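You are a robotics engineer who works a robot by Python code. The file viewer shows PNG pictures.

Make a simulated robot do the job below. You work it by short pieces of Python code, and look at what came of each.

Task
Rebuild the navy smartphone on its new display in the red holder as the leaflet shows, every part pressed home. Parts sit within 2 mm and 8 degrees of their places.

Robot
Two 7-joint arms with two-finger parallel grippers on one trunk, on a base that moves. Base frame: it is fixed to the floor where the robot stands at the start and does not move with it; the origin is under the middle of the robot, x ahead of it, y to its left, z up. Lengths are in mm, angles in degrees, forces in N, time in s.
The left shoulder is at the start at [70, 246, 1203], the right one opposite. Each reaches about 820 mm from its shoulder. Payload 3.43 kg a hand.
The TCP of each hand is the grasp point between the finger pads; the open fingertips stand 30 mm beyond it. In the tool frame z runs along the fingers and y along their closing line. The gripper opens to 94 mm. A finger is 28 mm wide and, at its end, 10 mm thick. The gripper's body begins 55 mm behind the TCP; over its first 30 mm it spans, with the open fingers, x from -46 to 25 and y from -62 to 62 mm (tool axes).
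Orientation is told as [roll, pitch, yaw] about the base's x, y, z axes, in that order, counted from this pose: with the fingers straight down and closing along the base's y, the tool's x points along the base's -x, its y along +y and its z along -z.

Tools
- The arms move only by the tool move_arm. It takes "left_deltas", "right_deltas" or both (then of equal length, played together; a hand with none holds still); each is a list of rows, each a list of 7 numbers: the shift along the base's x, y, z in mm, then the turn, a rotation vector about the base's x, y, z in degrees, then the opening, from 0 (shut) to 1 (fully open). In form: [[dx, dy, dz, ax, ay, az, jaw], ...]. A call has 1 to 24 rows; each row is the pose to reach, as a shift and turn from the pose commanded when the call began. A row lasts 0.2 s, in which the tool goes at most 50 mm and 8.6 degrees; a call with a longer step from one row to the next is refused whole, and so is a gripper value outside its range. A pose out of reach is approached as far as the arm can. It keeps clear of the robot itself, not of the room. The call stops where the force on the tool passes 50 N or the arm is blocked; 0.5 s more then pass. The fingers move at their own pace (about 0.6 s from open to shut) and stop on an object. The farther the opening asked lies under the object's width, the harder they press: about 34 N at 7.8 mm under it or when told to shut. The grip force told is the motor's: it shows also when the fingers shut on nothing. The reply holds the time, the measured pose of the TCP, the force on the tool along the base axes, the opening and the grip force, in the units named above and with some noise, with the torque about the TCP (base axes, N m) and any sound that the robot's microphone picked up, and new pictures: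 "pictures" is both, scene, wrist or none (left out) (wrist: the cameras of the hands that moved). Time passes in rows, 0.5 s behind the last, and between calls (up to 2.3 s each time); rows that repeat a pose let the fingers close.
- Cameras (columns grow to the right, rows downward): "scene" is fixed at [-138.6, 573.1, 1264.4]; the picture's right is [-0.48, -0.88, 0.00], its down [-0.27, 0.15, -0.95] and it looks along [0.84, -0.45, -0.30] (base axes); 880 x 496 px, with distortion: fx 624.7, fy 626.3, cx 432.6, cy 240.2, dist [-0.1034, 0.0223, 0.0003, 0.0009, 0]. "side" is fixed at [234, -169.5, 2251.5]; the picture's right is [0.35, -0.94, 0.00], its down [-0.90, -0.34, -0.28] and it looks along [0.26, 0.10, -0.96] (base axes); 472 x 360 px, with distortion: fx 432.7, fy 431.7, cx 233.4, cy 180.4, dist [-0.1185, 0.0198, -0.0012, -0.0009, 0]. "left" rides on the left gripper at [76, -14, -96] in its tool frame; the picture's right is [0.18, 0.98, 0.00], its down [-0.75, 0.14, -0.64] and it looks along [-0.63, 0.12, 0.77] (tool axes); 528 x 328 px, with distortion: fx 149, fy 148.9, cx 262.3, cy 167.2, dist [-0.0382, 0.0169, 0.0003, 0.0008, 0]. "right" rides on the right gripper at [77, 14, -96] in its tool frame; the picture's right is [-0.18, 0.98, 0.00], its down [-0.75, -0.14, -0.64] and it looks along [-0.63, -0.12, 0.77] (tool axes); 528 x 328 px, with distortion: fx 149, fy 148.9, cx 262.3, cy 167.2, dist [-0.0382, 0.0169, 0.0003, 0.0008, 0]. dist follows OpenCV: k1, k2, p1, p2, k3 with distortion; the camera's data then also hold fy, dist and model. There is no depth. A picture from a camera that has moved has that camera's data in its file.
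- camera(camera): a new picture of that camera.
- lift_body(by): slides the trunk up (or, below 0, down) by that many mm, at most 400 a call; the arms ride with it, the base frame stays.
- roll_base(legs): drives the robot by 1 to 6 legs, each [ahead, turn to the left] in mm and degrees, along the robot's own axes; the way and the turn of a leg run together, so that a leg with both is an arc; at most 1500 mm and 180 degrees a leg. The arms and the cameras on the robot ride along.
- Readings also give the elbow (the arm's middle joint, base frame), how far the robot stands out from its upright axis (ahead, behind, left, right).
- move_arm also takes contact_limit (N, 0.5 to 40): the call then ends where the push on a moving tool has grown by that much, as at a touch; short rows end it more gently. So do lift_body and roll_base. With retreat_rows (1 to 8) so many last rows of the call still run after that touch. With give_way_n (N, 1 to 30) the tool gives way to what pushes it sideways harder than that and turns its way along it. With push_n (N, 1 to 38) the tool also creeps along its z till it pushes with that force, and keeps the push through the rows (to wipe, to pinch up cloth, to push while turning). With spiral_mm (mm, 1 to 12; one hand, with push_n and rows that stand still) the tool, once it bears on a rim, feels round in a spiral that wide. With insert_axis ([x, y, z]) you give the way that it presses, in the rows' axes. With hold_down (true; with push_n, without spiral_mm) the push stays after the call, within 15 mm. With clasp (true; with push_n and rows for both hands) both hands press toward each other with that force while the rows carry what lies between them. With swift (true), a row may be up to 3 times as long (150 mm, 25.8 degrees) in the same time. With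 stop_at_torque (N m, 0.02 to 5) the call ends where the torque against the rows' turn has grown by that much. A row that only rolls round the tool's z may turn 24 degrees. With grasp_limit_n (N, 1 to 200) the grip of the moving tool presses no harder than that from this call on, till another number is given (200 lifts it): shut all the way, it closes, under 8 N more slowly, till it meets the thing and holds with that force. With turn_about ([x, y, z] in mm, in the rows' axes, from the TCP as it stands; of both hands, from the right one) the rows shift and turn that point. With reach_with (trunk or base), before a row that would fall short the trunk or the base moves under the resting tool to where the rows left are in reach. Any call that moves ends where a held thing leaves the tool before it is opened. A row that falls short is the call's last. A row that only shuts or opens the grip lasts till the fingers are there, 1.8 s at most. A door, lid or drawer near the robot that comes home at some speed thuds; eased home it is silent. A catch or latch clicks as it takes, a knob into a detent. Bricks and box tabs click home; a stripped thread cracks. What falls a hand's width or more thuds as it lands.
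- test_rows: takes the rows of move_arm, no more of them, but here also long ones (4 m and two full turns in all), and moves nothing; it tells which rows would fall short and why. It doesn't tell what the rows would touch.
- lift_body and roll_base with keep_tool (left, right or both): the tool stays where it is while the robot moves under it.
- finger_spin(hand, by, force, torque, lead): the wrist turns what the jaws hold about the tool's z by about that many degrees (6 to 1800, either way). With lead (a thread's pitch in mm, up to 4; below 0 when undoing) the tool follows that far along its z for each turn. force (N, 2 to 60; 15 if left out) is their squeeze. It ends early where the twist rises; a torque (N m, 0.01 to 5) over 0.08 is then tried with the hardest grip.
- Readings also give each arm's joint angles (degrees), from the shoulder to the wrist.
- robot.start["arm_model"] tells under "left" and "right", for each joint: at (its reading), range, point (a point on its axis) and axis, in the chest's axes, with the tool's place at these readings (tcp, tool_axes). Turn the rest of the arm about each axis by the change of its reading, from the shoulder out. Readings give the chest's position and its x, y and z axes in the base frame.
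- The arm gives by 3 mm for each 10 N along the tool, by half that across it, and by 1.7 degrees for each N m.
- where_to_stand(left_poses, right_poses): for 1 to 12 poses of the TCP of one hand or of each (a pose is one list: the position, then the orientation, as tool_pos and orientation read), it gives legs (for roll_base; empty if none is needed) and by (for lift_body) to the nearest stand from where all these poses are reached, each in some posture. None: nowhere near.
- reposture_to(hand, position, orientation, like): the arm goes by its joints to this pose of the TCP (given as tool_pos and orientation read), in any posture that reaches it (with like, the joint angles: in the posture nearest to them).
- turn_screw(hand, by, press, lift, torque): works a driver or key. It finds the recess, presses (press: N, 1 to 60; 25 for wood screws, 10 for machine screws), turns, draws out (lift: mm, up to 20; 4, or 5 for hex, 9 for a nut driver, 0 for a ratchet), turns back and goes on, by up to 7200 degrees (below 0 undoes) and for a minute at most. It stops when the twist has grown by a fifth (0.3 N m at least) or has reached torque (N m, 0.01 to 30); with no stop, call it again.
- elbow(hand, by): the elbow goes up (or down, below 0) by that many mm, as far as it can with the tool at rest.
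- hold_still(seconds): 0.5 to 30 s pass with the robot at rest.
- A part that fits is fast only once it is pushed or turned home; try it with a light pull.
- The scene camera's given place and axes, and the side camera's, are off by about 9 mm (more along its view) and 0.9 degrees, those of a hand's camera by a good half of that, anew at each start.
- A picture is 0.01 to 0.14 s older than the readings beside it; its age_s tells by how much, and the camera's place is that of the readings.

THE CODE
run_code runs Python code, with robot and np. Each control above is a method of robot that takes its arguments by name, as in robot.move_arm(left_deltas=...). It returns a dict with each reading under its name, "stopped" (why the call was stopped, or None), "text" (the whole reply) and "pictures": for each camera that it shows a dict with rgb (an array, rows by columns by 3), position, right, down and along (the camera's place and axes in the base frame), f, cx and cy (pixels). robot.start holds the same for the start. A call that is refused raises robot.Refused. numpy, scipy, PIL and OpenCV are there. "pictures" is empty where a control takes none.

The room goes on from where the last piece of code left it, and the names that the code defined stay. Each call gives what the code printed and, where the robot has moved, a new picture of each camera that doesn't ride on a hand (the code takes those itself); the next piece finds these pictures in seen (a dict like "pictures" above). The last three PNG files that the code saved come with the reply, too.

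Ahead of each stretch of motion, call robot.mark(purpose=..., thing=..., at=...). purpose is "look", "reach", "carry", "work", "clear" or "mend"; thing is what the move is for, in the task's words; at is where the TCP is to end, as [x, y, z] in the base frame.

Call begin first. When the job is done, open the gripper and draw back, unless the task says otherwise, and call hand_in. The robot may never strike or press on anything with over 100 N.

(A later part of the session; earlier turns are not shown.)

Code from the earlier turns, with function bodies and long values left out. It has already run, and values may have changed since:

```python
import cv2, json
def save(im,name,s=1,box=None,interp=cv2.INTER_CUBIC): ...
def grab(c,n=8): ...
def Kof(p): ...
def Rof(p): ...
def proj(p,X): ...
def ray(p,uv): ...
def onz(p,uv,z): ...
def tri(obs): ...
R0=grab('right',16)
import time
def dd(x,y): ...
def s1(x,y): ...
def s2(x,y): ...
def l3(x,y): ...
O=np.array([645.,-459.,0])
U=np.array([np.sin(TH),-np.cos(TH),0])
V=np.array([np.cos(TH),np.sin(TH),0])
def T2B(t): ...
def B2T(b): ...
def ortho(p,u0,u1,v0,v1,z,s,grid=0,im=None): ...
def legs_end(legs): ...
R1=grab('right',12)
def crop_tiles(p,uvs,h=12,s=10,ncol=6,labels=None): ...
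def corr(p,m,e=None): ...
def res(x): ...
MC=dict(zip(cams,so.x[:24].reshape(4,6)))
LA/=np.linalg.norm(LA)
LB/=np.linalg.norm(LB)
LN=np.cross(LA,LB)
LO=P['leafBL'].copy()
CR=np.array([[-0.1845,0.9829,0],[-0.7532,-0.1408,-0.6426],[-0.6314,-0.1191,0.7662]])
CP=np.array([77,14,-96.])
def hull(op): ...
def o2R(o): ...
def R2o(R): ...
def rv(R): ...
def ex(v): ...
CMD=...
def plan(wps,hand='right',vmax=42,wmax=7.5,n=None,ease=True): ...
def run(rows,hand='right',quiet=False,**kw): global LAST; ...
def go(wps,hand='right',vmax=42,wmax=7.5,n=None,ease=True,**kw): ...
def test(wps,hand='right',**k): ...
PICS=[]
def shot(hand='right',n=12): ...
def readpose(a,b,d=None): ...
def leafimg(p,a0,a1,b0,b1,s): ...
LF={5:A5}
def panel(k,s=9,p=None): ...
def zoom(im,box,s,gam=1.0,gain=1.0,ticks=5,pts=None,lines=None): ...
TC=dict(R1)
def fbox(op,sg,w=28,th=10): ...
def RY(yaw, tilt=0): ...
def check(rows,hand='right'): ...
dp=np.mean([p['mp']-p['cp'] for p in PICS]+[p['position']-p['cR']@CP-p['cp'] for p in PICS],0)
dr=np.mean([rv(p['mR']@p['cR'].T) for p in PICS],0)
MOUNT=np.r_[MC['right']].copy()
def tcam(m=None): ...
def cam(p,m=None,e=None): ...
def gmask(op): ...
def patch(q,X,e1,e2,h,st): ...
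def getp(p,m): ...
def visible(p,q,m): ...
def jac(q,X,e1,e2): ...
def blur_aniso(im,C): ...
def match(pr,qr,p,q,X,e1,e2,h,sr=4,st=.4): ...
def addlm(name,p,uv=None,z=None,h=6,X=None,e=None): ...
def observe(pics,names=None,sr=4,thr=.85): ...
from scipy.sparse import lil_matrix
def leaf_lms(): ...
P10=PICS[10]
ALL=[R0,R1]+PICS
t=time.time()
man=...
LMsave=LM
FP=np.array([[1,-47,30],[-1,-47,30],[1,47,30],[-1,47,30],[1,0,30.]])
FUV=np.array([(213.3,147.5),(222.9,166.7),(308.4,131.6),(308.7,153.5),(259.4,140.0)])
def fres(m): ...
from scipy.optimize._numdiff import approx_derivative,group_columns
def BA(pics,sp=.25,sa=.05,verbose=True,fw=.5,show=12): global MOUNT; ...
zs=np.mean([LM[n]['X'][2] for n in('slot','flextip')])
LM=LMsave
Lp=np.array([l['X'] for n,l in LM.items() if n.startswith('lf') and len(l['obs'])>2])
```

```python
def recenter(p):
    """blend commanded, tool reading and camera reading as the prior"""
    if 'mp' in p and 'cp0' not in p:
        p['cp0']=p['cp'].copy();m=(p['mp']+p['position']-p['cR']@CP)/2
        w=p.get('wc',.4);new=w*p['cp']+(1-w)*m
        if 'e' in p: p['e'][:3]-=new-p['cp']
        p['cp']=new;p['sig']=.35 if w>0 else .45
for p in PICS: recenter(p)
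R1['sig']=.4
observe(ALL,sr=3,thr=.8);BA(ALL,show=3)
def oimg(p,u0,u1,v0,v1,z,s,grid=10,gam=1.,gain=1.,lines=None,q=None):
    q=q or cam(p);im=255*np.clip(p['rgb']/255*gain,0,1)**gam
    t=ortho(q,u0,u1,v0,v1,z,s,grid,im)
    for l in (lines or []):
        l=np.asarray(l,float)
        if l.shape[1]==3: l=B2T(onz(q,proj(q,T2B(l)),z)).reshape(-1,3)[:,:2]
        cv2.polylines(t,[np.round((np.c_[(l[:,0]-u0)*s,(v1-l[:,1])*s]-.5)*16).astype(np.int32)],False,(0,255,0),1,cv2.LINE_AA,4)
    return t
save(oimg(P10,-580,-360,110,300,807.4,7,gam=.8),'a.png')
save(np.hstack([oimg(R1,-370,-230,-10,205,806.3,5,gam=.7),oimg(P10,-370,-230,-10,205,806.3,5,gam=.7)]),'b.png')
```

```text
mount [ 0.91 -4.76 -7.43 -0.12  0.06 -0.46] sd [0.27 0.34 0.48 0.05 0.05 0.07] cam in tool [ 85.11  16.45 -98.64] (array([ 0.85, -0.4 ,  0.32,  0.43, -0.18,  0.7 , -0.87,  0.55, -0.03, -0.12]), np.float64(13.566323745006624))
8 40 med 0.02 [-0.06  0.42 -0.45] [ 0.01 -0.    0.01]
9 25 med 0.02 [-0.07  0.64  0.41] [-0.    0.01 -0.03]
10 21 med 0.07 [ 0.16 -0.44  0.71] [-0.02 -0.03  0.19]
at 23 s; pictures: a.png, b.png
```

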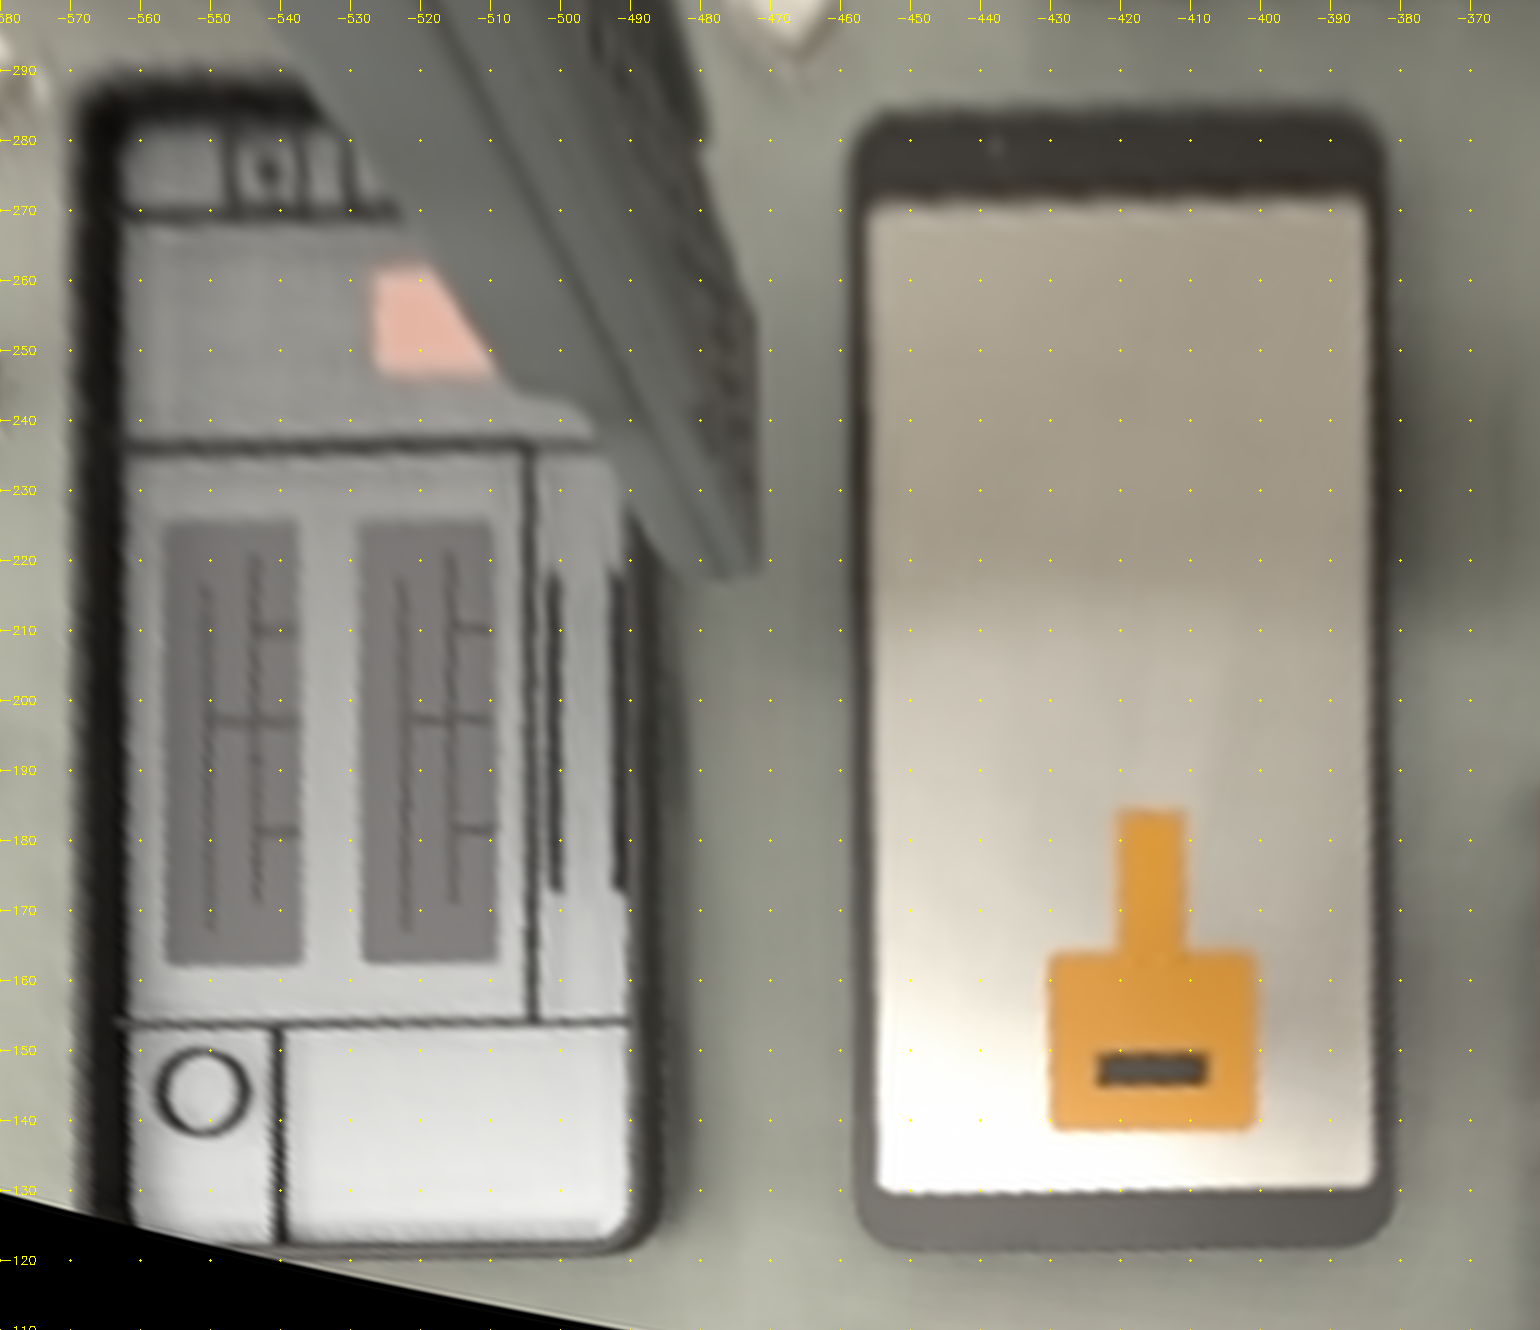

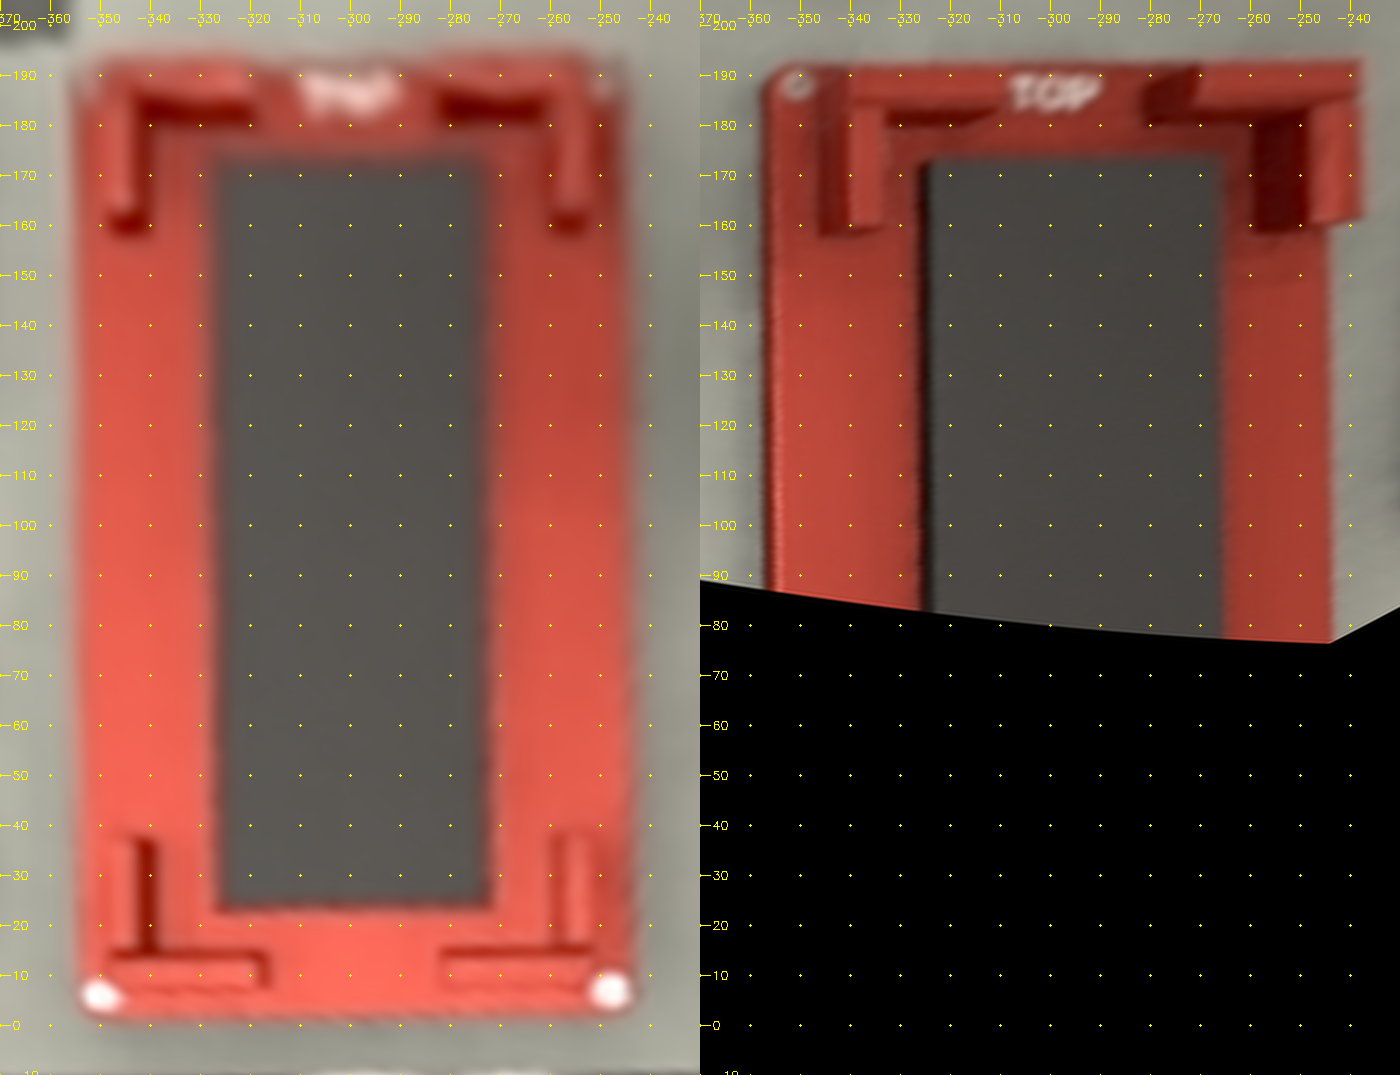

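```python
def W(u,v,ztip,yaw=0,j=None,R=None):
    R=RY(yaw) if R is None else R
    return (T2B([u,v,ztip])-R@[0,0,30.],R,None if j is None else j/94)
def still(j=None,n=1): return [[0,0,0,0,0,0,CMD['right']['j'] if j is None else j/94]]*n
def addgrip(rows,j): return rows+[rows[-1][:6]+[j/94]]
w=W(-420,202.9,802.6,.42,90)
robot.mark(purpose='reach',thing='new display',at=w[0].tolist())
rows=plan([w],n=4);rows+=[rows[-1]]
r=run(addgrip(rows,0),grasp_limit_n=15)
p=shot();recenter(p);save(p['rgb'],'r.png',3)
save(oimg(p,-580,-360,110,300,807.4,7,gam=.8),'a.png')
```

```text
t25.4 T [-418.83  204.43  834.2 ] err [1.17 1.53 1.6 ] rot [-0.   -0.   -0.02] F [1.6, -0.2, 0.9] op 76.8 gf 13.5 stop None ["right joints allow a turn about the tool's z of: [50.0, -250.0]"]
at 25 s; pictures: scene, side, r.png, a.png
```

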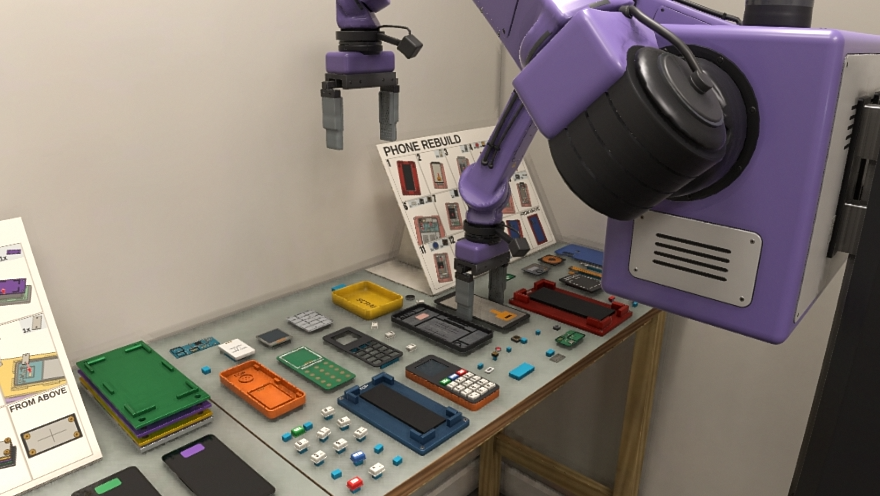

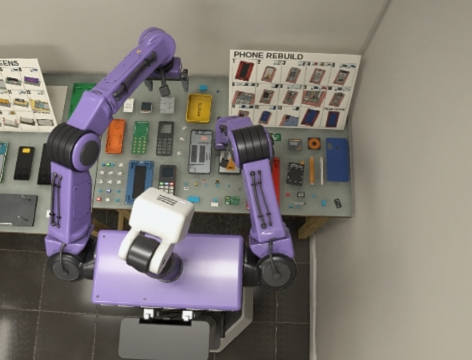

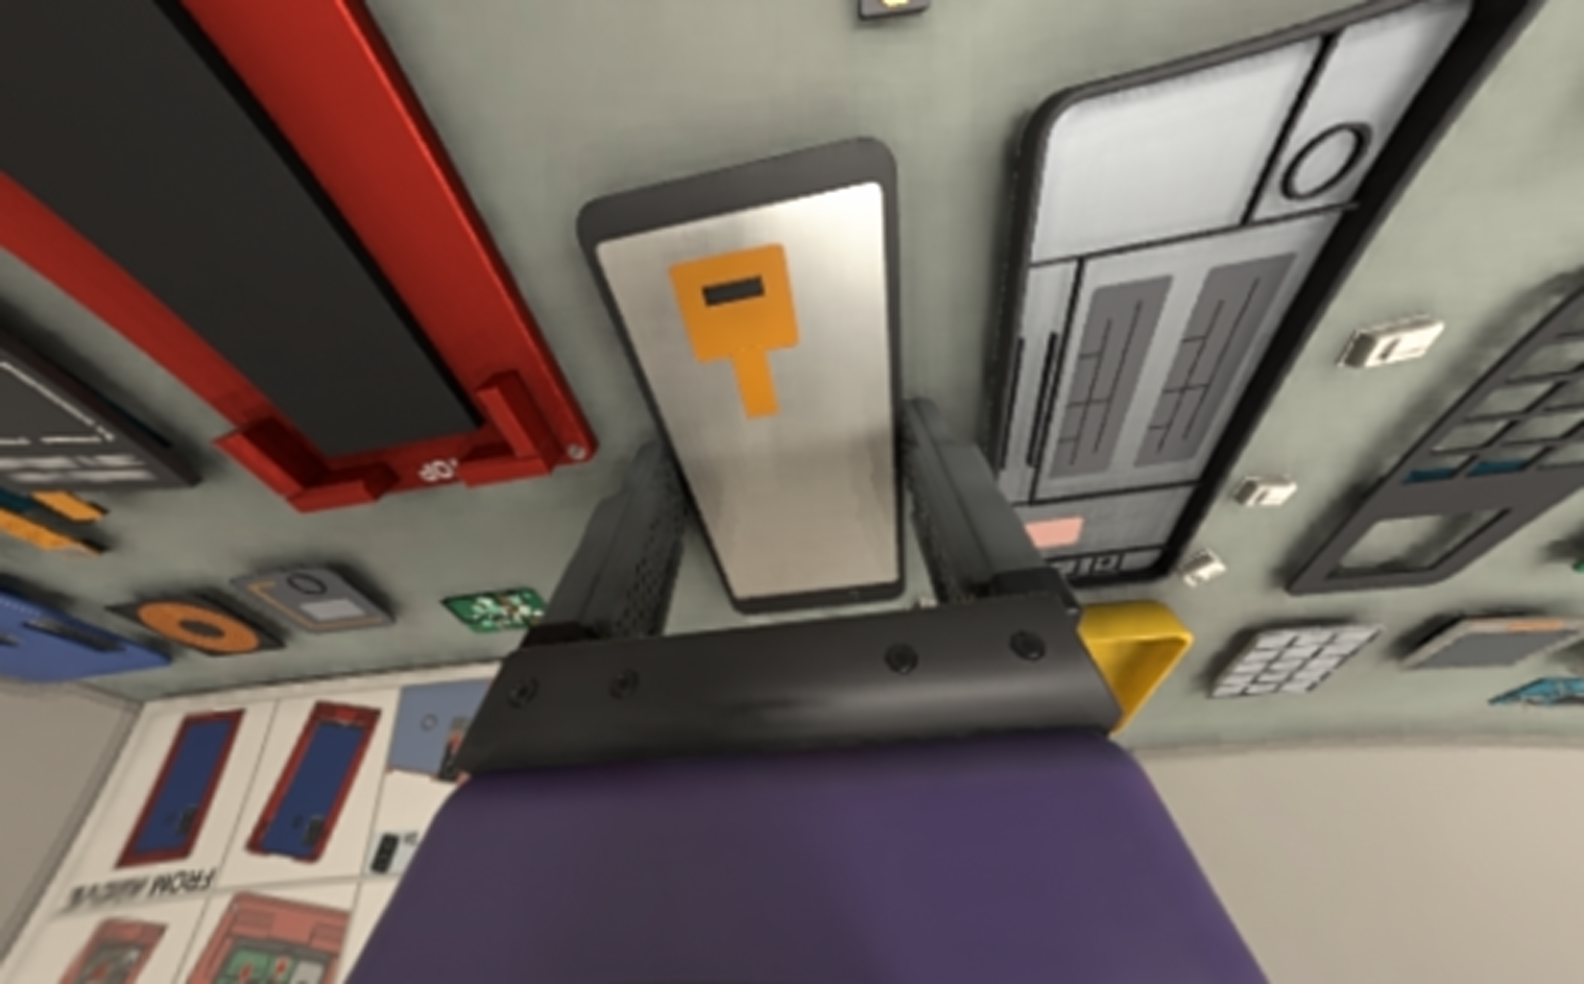

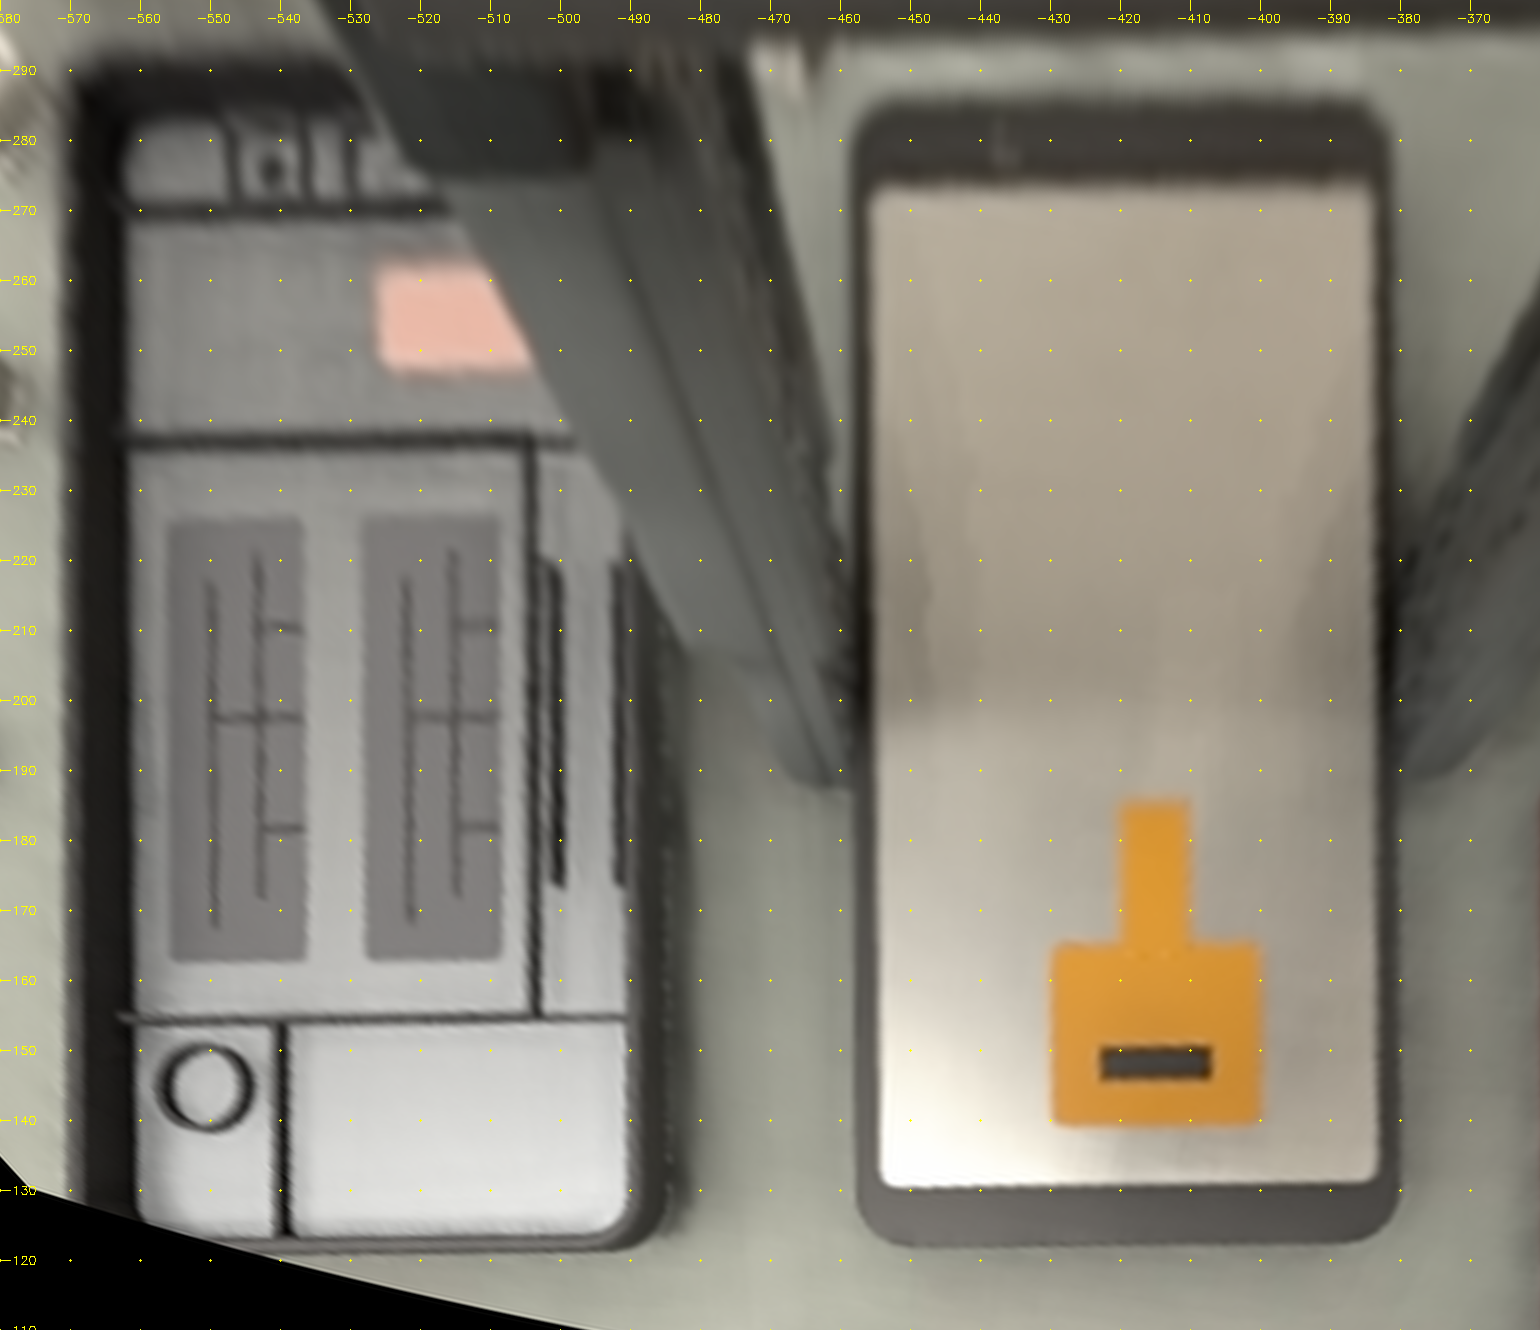

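```python
P11=p
def retire(names,pid):
    for n in names: LM[n]['t1']=pid
retire(['slot','flexend','sBL','sBR','sTL','sTR','flexsh'],10)
for n,t in[('scBL',(-350,6,806.3)),('scBR',(-248,6.9,806.3))]: addlm(n,R1,X=T2B(t),h=5)
ALL=[R0,R1]+PICS
observe([P11],sr=3,thr=.8);BA(ALL,show=2)
def tool(p):
    e=p.get('e',np.zeros(6));return p['cp']+e[:3],ex(e[3:])@p['cR']
print(B2T(tool(P11)[0]),B2T(CMD['right']['p']))
robot.mark(purpose='carry',thing='new display',at=T2B([-299.5,97.4,856]).tolist())
r=go([W(-420,202,822,.42),W(-395,180,836,.42),W(-315,111,836,.45),W(-299.5,97.4,826,.45)],vmax=30)
p=shot();recenter(p);save(p['rgb'],'r.png',3);P12=p
observe([p],sr=3,thr=.8);print([n for n in LM if id(p) in LM[n]['obs']])
save(np.hstack([oimg(p,-370,-230,-10,205,806.3,5,gam=.7),oimg(p,-370,-230,-10,205,830,5,gam=.7)]),'b.png')
```

```text
mount [ 0.86 -4.7  -7.5  -0.07  0.07 -0.43] sd [0.26 0.33 0.45 0.05 0.05 0.07] cam in tool [ 85.12  16.4  -98.72] (array([ 0.88, -0.34,  0.38,  0.54, -0.19,  0.7 , -0.87,  0.57, -0.01, -0.09]), np.float64(13.606172394594992))
10 21 med 0.06 [ 0.33 -0.29  0.78] [-0.07 -0.06  0.18]
11 7 med 0.09 [-0.37 -0.42 -0.33] [0.05 0.05 0.01]
[-419.79  203.56  833.14] [-420.   202.9  832.6]
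t27.5 T [-300.16   97.84  856.3 ] err [-0.66  0.44  0.3 ] rot [0.09 0.03 0.05] F [-0.7, -0.5, 0.2] op 76.8 gf 12.6 stop None ["right joints allow a turn about the tool's z of: [180.0, -250.0]"]
['ring', 'tapeA', 'cam1', 'subb', 'lsp', 'scBL']
at 27 s; pictures: scene, side, r.png, b.png
```

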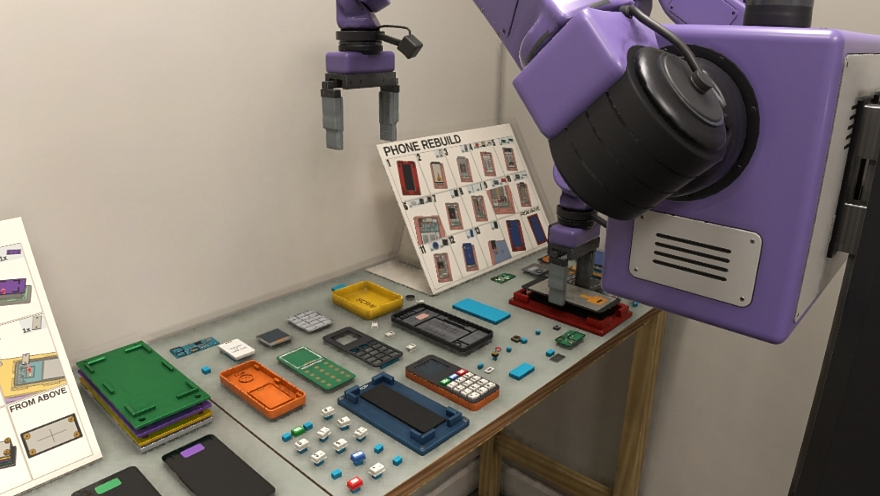

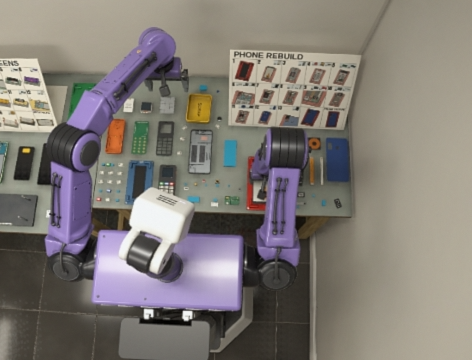

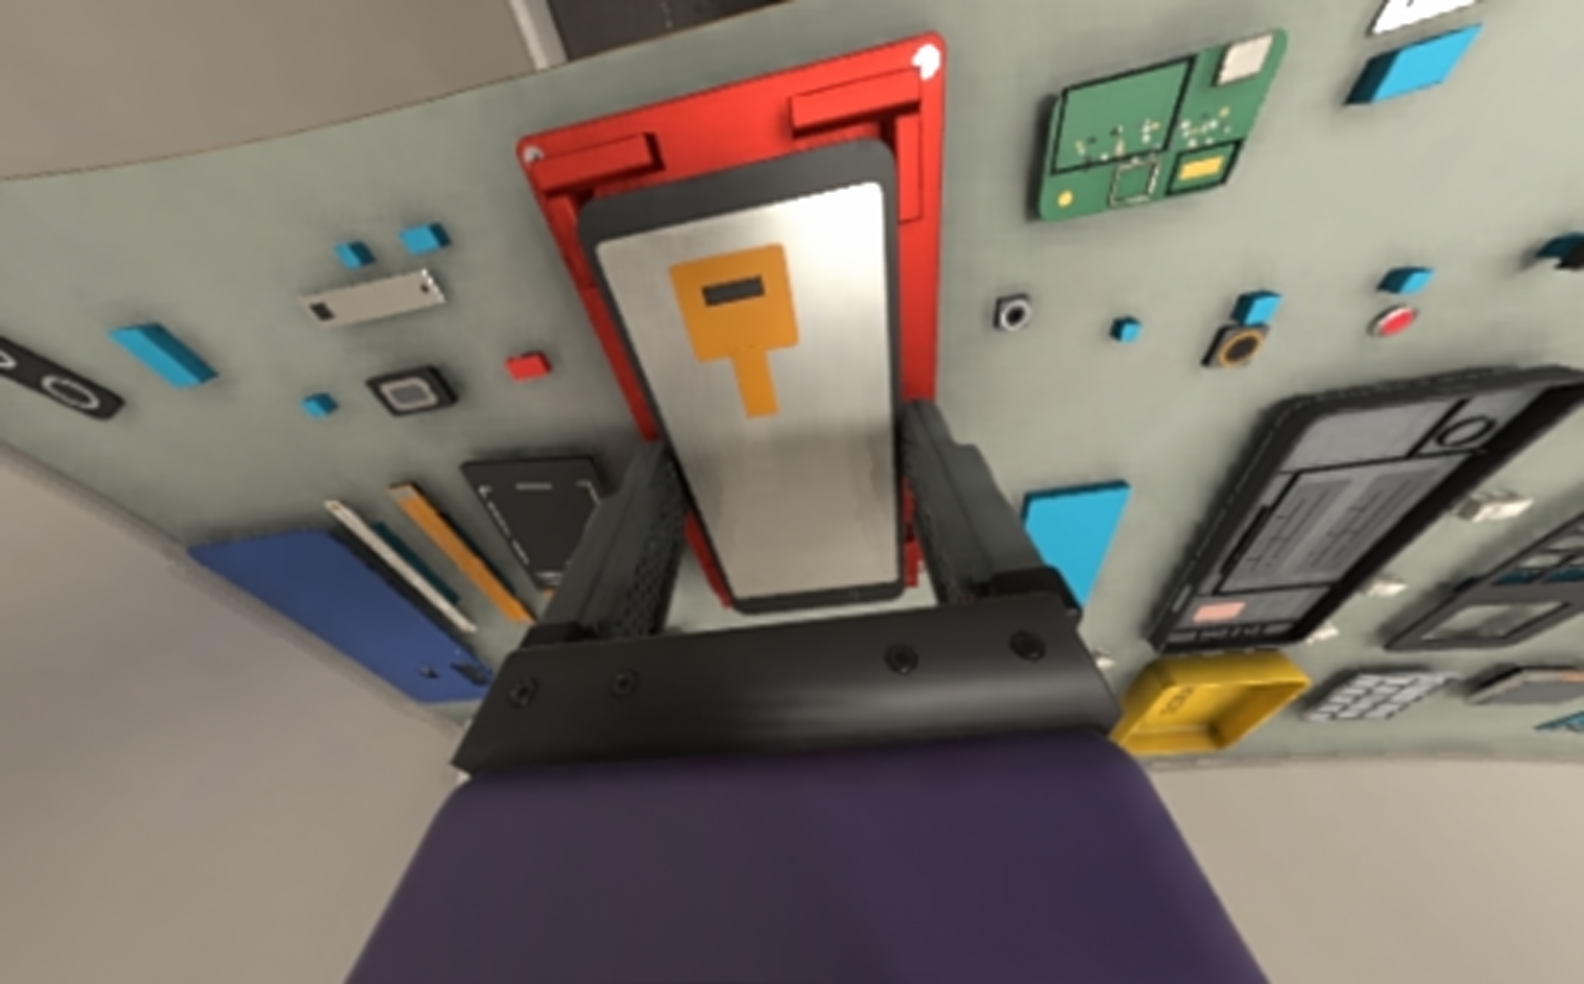

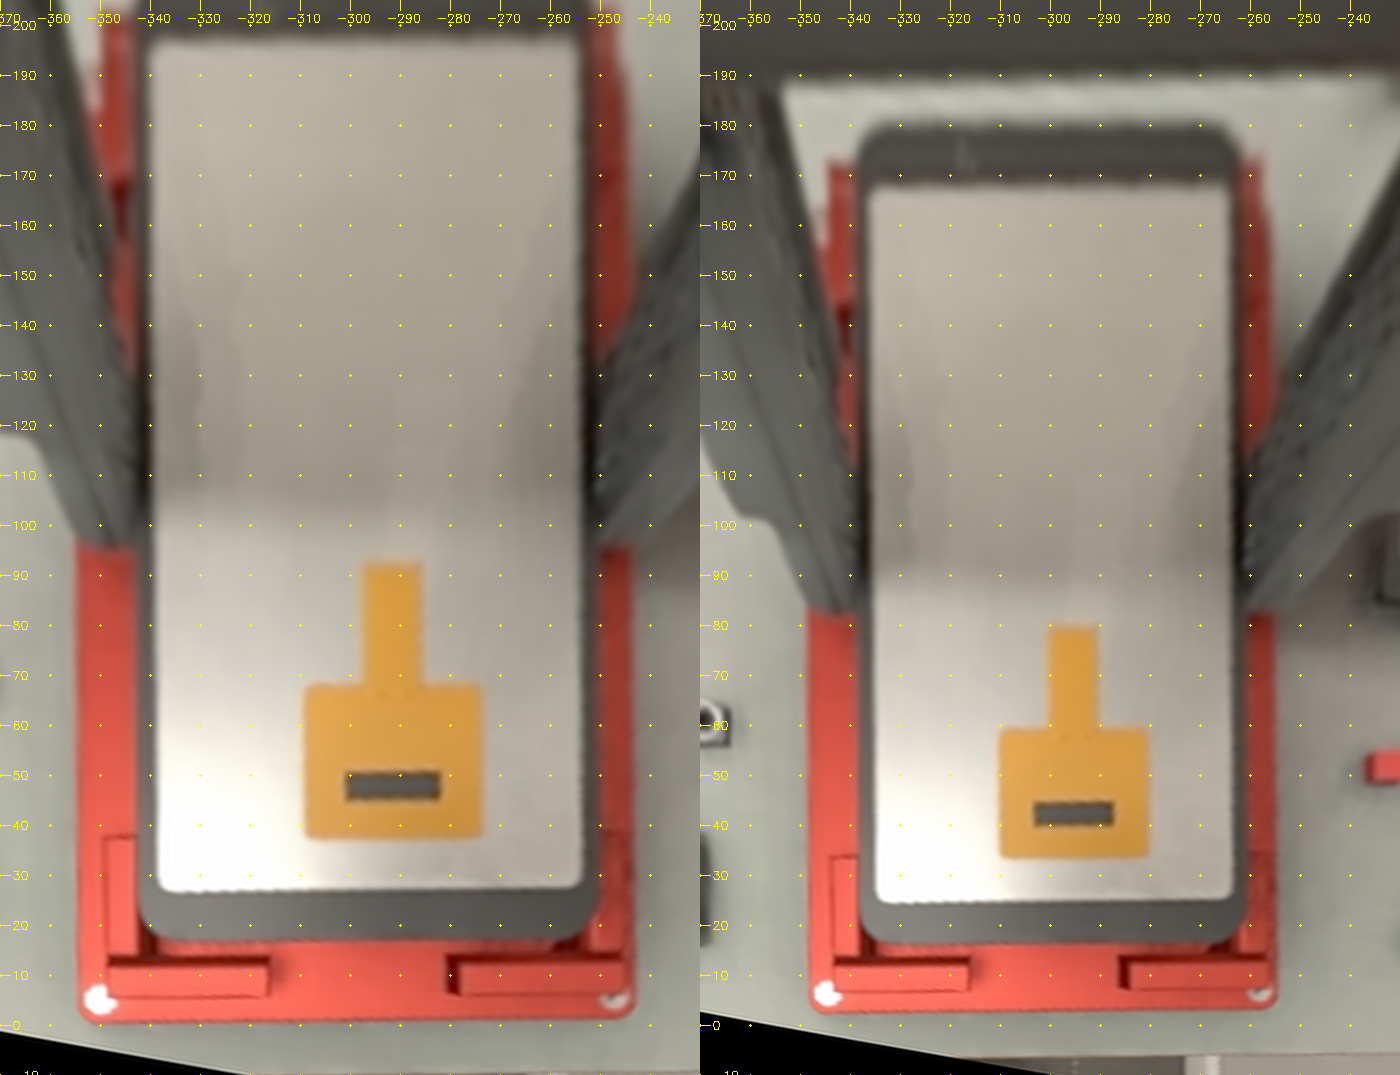

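```python
ALL=[R0,R1]+PICS
for n in ['scBL','scBR','subb','cam1','lsp','motor','lens']: LM.pop(n)
addlm('subA',P12,l3(1200,168),805,9);addlm('subB',P12,l3(1100,185),805,10);addlm('cam2',P12,l3(1013,313),803,6);addlm('cam1',P12,l3(1238,346),803,8);addlm('motor',P12,l3(1394,319),802,7)
addlm('lsp',P12,l3(408,392),808,12);addlm('brk',P12,l3(322,311),801,7);addlm('cap',P12,l3(527,366),804,9)
addlm('blk1',P12,l3(1127,329),804,6);addlm('blk2',P12,l3(318,404),804,7);addlm('blk3',P12,l3(420,239),804,8);addlm('blk4',P12,l3(350,254),804,6)
addlm('cBL',P12,X=T2B([-352,4,806]),h=6);addlm('cBR',P12,X=T2B([-246,4,806]),h=6)
for it in range(2):
    observe(ALL,sr=3,thr=.8);BA(ALL,show=3,verbose=it==1)
for n,l in LM.items():
    if id(P12) in l['obs']: print(n,B2T(l['X']),l.get('sd'),[p.get('id') for p,_ in l['obs'].values()])
tp,tR=tool(P12);print(B2T(tp),R2o(tR))
zt=B2T(tp)[2]-(B2T(tool(P11)[0])[2]-807.4);print(zt)
save(np.vstack([oimg(P12,-360,-240,-5,50,822,12,5,gam=.8),oimg(P12,-360,-240,-5,50,zt,12,5,gam=.8)]),'a.png')
def edge(p,a,b,z,w=2.5,n=20,sign=0,q=None,ch=None):
    """sub-pixel edge near the segment a-b (table u,v) on plane z: returns points"""
    q=q or cam(p);a=np.array(a,float);b=np.array(b,float);d=(b-a)/np.linalg.norm(b-a);nn=np.array([d[1],-d[0]])
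    s=np.arange(-w,w+.01,.1);out=[]
    for t in np.linspace(0,1,n):
        c=a+(b-a)*t;g=c+s[:,None,None]*nn+np.linspace(-.6,.6,5)[None,:,None]*d
        m=proj(q,T2B(np.concatenate([g,np.full(g.shape[:2]+(1,),z)],-1))).astype(np.float32)
        pr=getp(p,m).mean(1)
        gr=np.gradient(pr,axis=0)
        gr=np.linalg.norm(gr,axis=1) if sign==0 else np.maximum(sign*gr@(ch if ch is not None else np.ones(3)),0)
        gr=np.maximum(gr-.5*gr.max(),0)
        if gr.sum()>0: out.append(c+nn*(gr@s)/gr.sum())
    return np.array(out)
def eline(*a,**k):
    e=edge(*a,**k);ax=int(np.ptp(e[:,1])>np.ptp(e[:,0]));c=np.polyfit(e[:,ax],e[:,1-ax],1)
    ang=np.degrees(np.arctan(c[0]))*(-1 if ax else 1);return np.round(e.mean(0),2),round(ang,2),round(np.std(np.polyval(c,e[:,ax])-e[:,1-ax]),2)
for nm,a,b in[('silverL',(-335,30),(-335.8,160)),('silverR',(-263.5,30),(-264.3,160)),('silverB',(-330,25),(-268,25.4)),('silverT',(-330,167),(-268,167.4)),('B',(-325,16.3),(-275,16.8)),('T',(-325,180),(-275,180.4))]:
    print(nm,eline(P12,a,b,zt,w=2))
```

```text
mount [ 0.93 -4.56 -7.63 -0.06  0.06 -0.4 ] sd [0.26 0.32 0.43 0.05 0.05 0.06] cam in tool [ 85.08  16.47 -98.91] (array([ 0.89, -0.37,  0.35,  0.42, -0.3 ,  0.65, -0.96,  0.52, -0.06, -0.13]), np.float64(13.547639962350088))
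10 22 med 0.07 [ 0.33 -0.48  0.83] [-0.06 -0.05  0.19]
11 7 med 0.06 [-0.44 -0.67 -0.39] [0.03 0.05 0.01]
12 13 med 0.01 [0.08 0.46 0.03] [ 0.   -0.   -0.02]
ring [-551.68  143.62  807.5 ] [0.27 0.42 0.62] [None, 6, 10, 11, 12]
tapeA [-548.15  196.82  806.68] [0.25 0.39 0.57] [6, 7, 10, 11, 12]
subA [-422.17   38.85  807.59] [0.33 1.14 1.68] [None, 12]
subB [-397.77   38.33  806.41] [0.32 1.36 2.51] [None, 12]
cam2 [-380.38   70.94  803.31] [0.58 1.24 2.49] [None, 12]
cam1 [-459.36   95.32  803.09] [0.38 1.22 1.34] [None, 12]
motor [-504.84   94.45  802.  ] None [12]
lsp [-169.3    59.22  810.87] [0.61 0.69 1.06] [None, 12]
brk [-156.22   30.49  805.21] [0.54 0.75 1.05] [None, 12]
cap [-213.75   59.45  806.07] [0.6  0.59 1.23] [None, 12]
blk1 [-421.17   83.85  800.61] [0.3  0.35 0.65] [None, 1, 12]
blk2 [-125.57   59.53  804.84] [0.65 0.81 1.04] [None, 12]
blk3 [-201.81   17.28  804.  ] None [12]
blk4 [-177.91   17.62  804.3 ] [0.5  0.72 1.09] [None, 12]
cBL [-351.25    4.69  809.41] [0.6  0.97 4.12] [None, 12]
cBR [-246.    4.  806.] None [12]
[-299.8    98.55  856.39] [ 0.   -0.   18.43]
830.7038089081777
silverL (array([-335.28,   95.  ]), np.float64(0.52), np.float64(0.1))
silverR (array([-264.1,   95. ]), np.float64(0.28), np.float64(0.09))
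silverB (array([-299.  ,   25.31]), np.float64(0.52), np.float64(0.04))
silverT (array([-299.  ,  167.29]), np.float64(0.28), np.float64(0.2))
B (array([-299.99,   16.03]), np.float64(1.28), np.float64(0.65))
T (array([-300.  ,  180.55]), np.float64(-0.02), np.float64(0.13))
at 27 s; pictures: a.png
```

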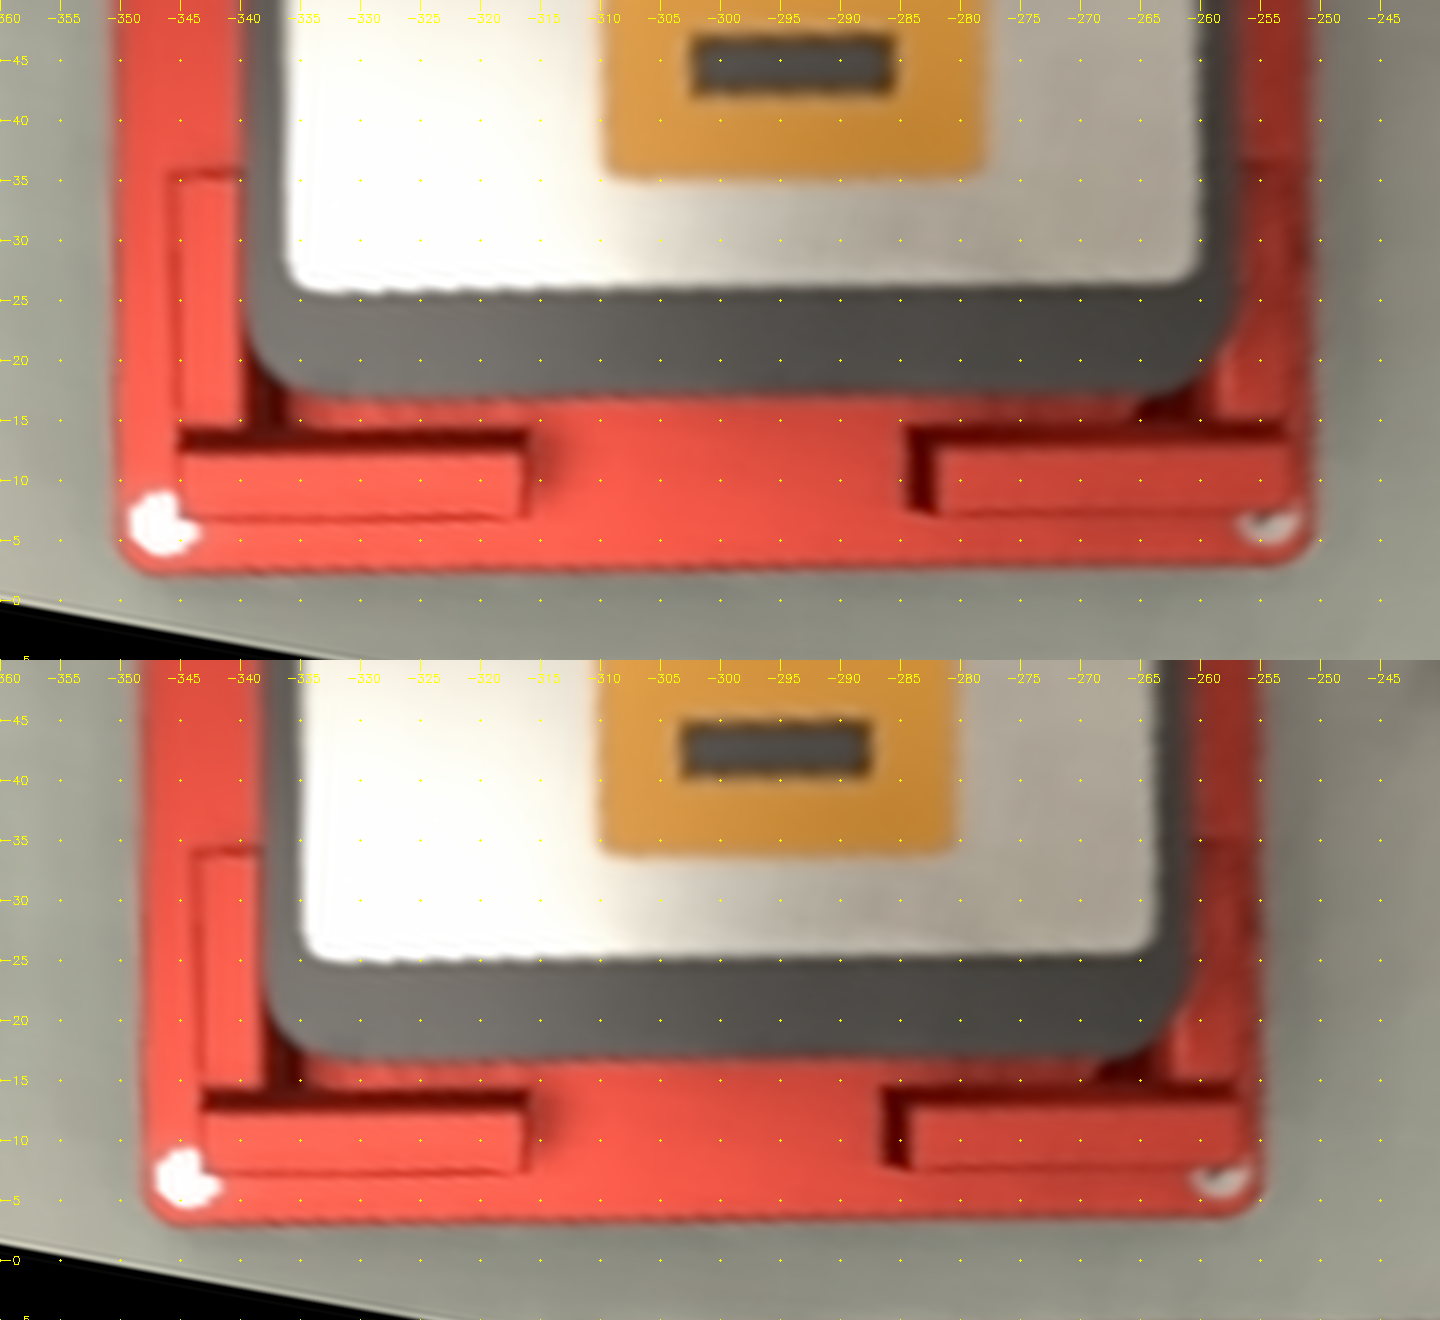

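```python
robot.mark(purpose='carry',thing='new display',at=T2B([-299.5,96.5,842]).tolist())
rows=plan([W(-299.5,96.5,823,.45),W(-299.5,96.5,812.3,.45)],n=5);rows+=[rows[-1]]*2
r=run(rows);print(r['text'])
p=shot();recenter(p);P13=p
ALL=[R0,R1]+PICS;observe([p],sr=3,thr=.8);BA(ALL,show=1);print(B2T(tool(p)[0]))
save(oimg(p,-370,-230,-10,205,818,6,gam=.7),'b.png')
```

```text
t28.9 T [-299.83   96.9   842.6 ] err [-0.33  0.4   0.3 ] rot [0.09 0.03 0.05] F [-0.3, -0.4, -0.1] op 76.8 gf 13.5 stop None ["right joints allow a turn about the tool's z of: [200.0, -250.0]"]
time_s: 28.9
left_tool_pos: [737.8, 207.0, 1137.2]
left_orientation: [0.1, 0.1, 18.3]
left_contact_force: [-0.4, -0.3, -0.1]
left_mean force: [-0.09, 0.06, 0.0]
left_ft_torque: [0.03, 0.0, 0.02]
left_opening: 94.2
left_grip_force: 0.0
left_joint angles: [136.7, -5.8, 25.8, 64.6, 11.8, -88.0, 52.7]
left_elbow: [409.6, 250.8, 1392.2]
right_tool_pos: [644.5, -143.9, 842.6]
right_orientation: [0.1, 0.0, 18.5]
right_contact_force: [-0.3, -0.4, -0.1]
right_mean force: [-0.34, 0.07, -0.1]
right_ft_torque: [0.0, -0.01, 0.02]
right_opening: 76.8
right_grip_force: 13.5
right_joint angles: [128.8, 0.6, 0.9, 121.6, -6.2, -8.5, 10.2]
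right_elbow: [579.1, -174.3, 1363.1]
right joints allow a turn about the tool's z of: [200.0, -250.0]
trunk travel left (down, up): [-783.0, 57.0]
robot x, y, heading: [202.1, -33.1, 18.4]
stands out: [644.0, 272.0, 309.0, 309.0]
chest position: [202.3, -33.3, 1202.7]
chest axes: [[0.9499, 0.3127, -0.0002], [-0.3127, 0.9499, 0.0], [0.0002, 0.0, 1.0]]
mount [ 0.9  -4.58 -7.65 -0.06  0.07 -0.4 ] sd [0.25 0.32 0.43 0.05 0.05 0.06] cam in tool [ 85.12  16.44 -98.92] (array([ 0.91, -0.36,  0.37,  0.44, -0.29,  0.66, -0.95,  0.53, -0.04, -0.12]), np.float64(13.563357160338361))
13 14 med 0.03 [ 0.02 -0.09  0.29] [-0.01  0.   -0.  ]
[-299.55   96.85  842.71]
at 29 s; pictures: scene, side, b.png
```

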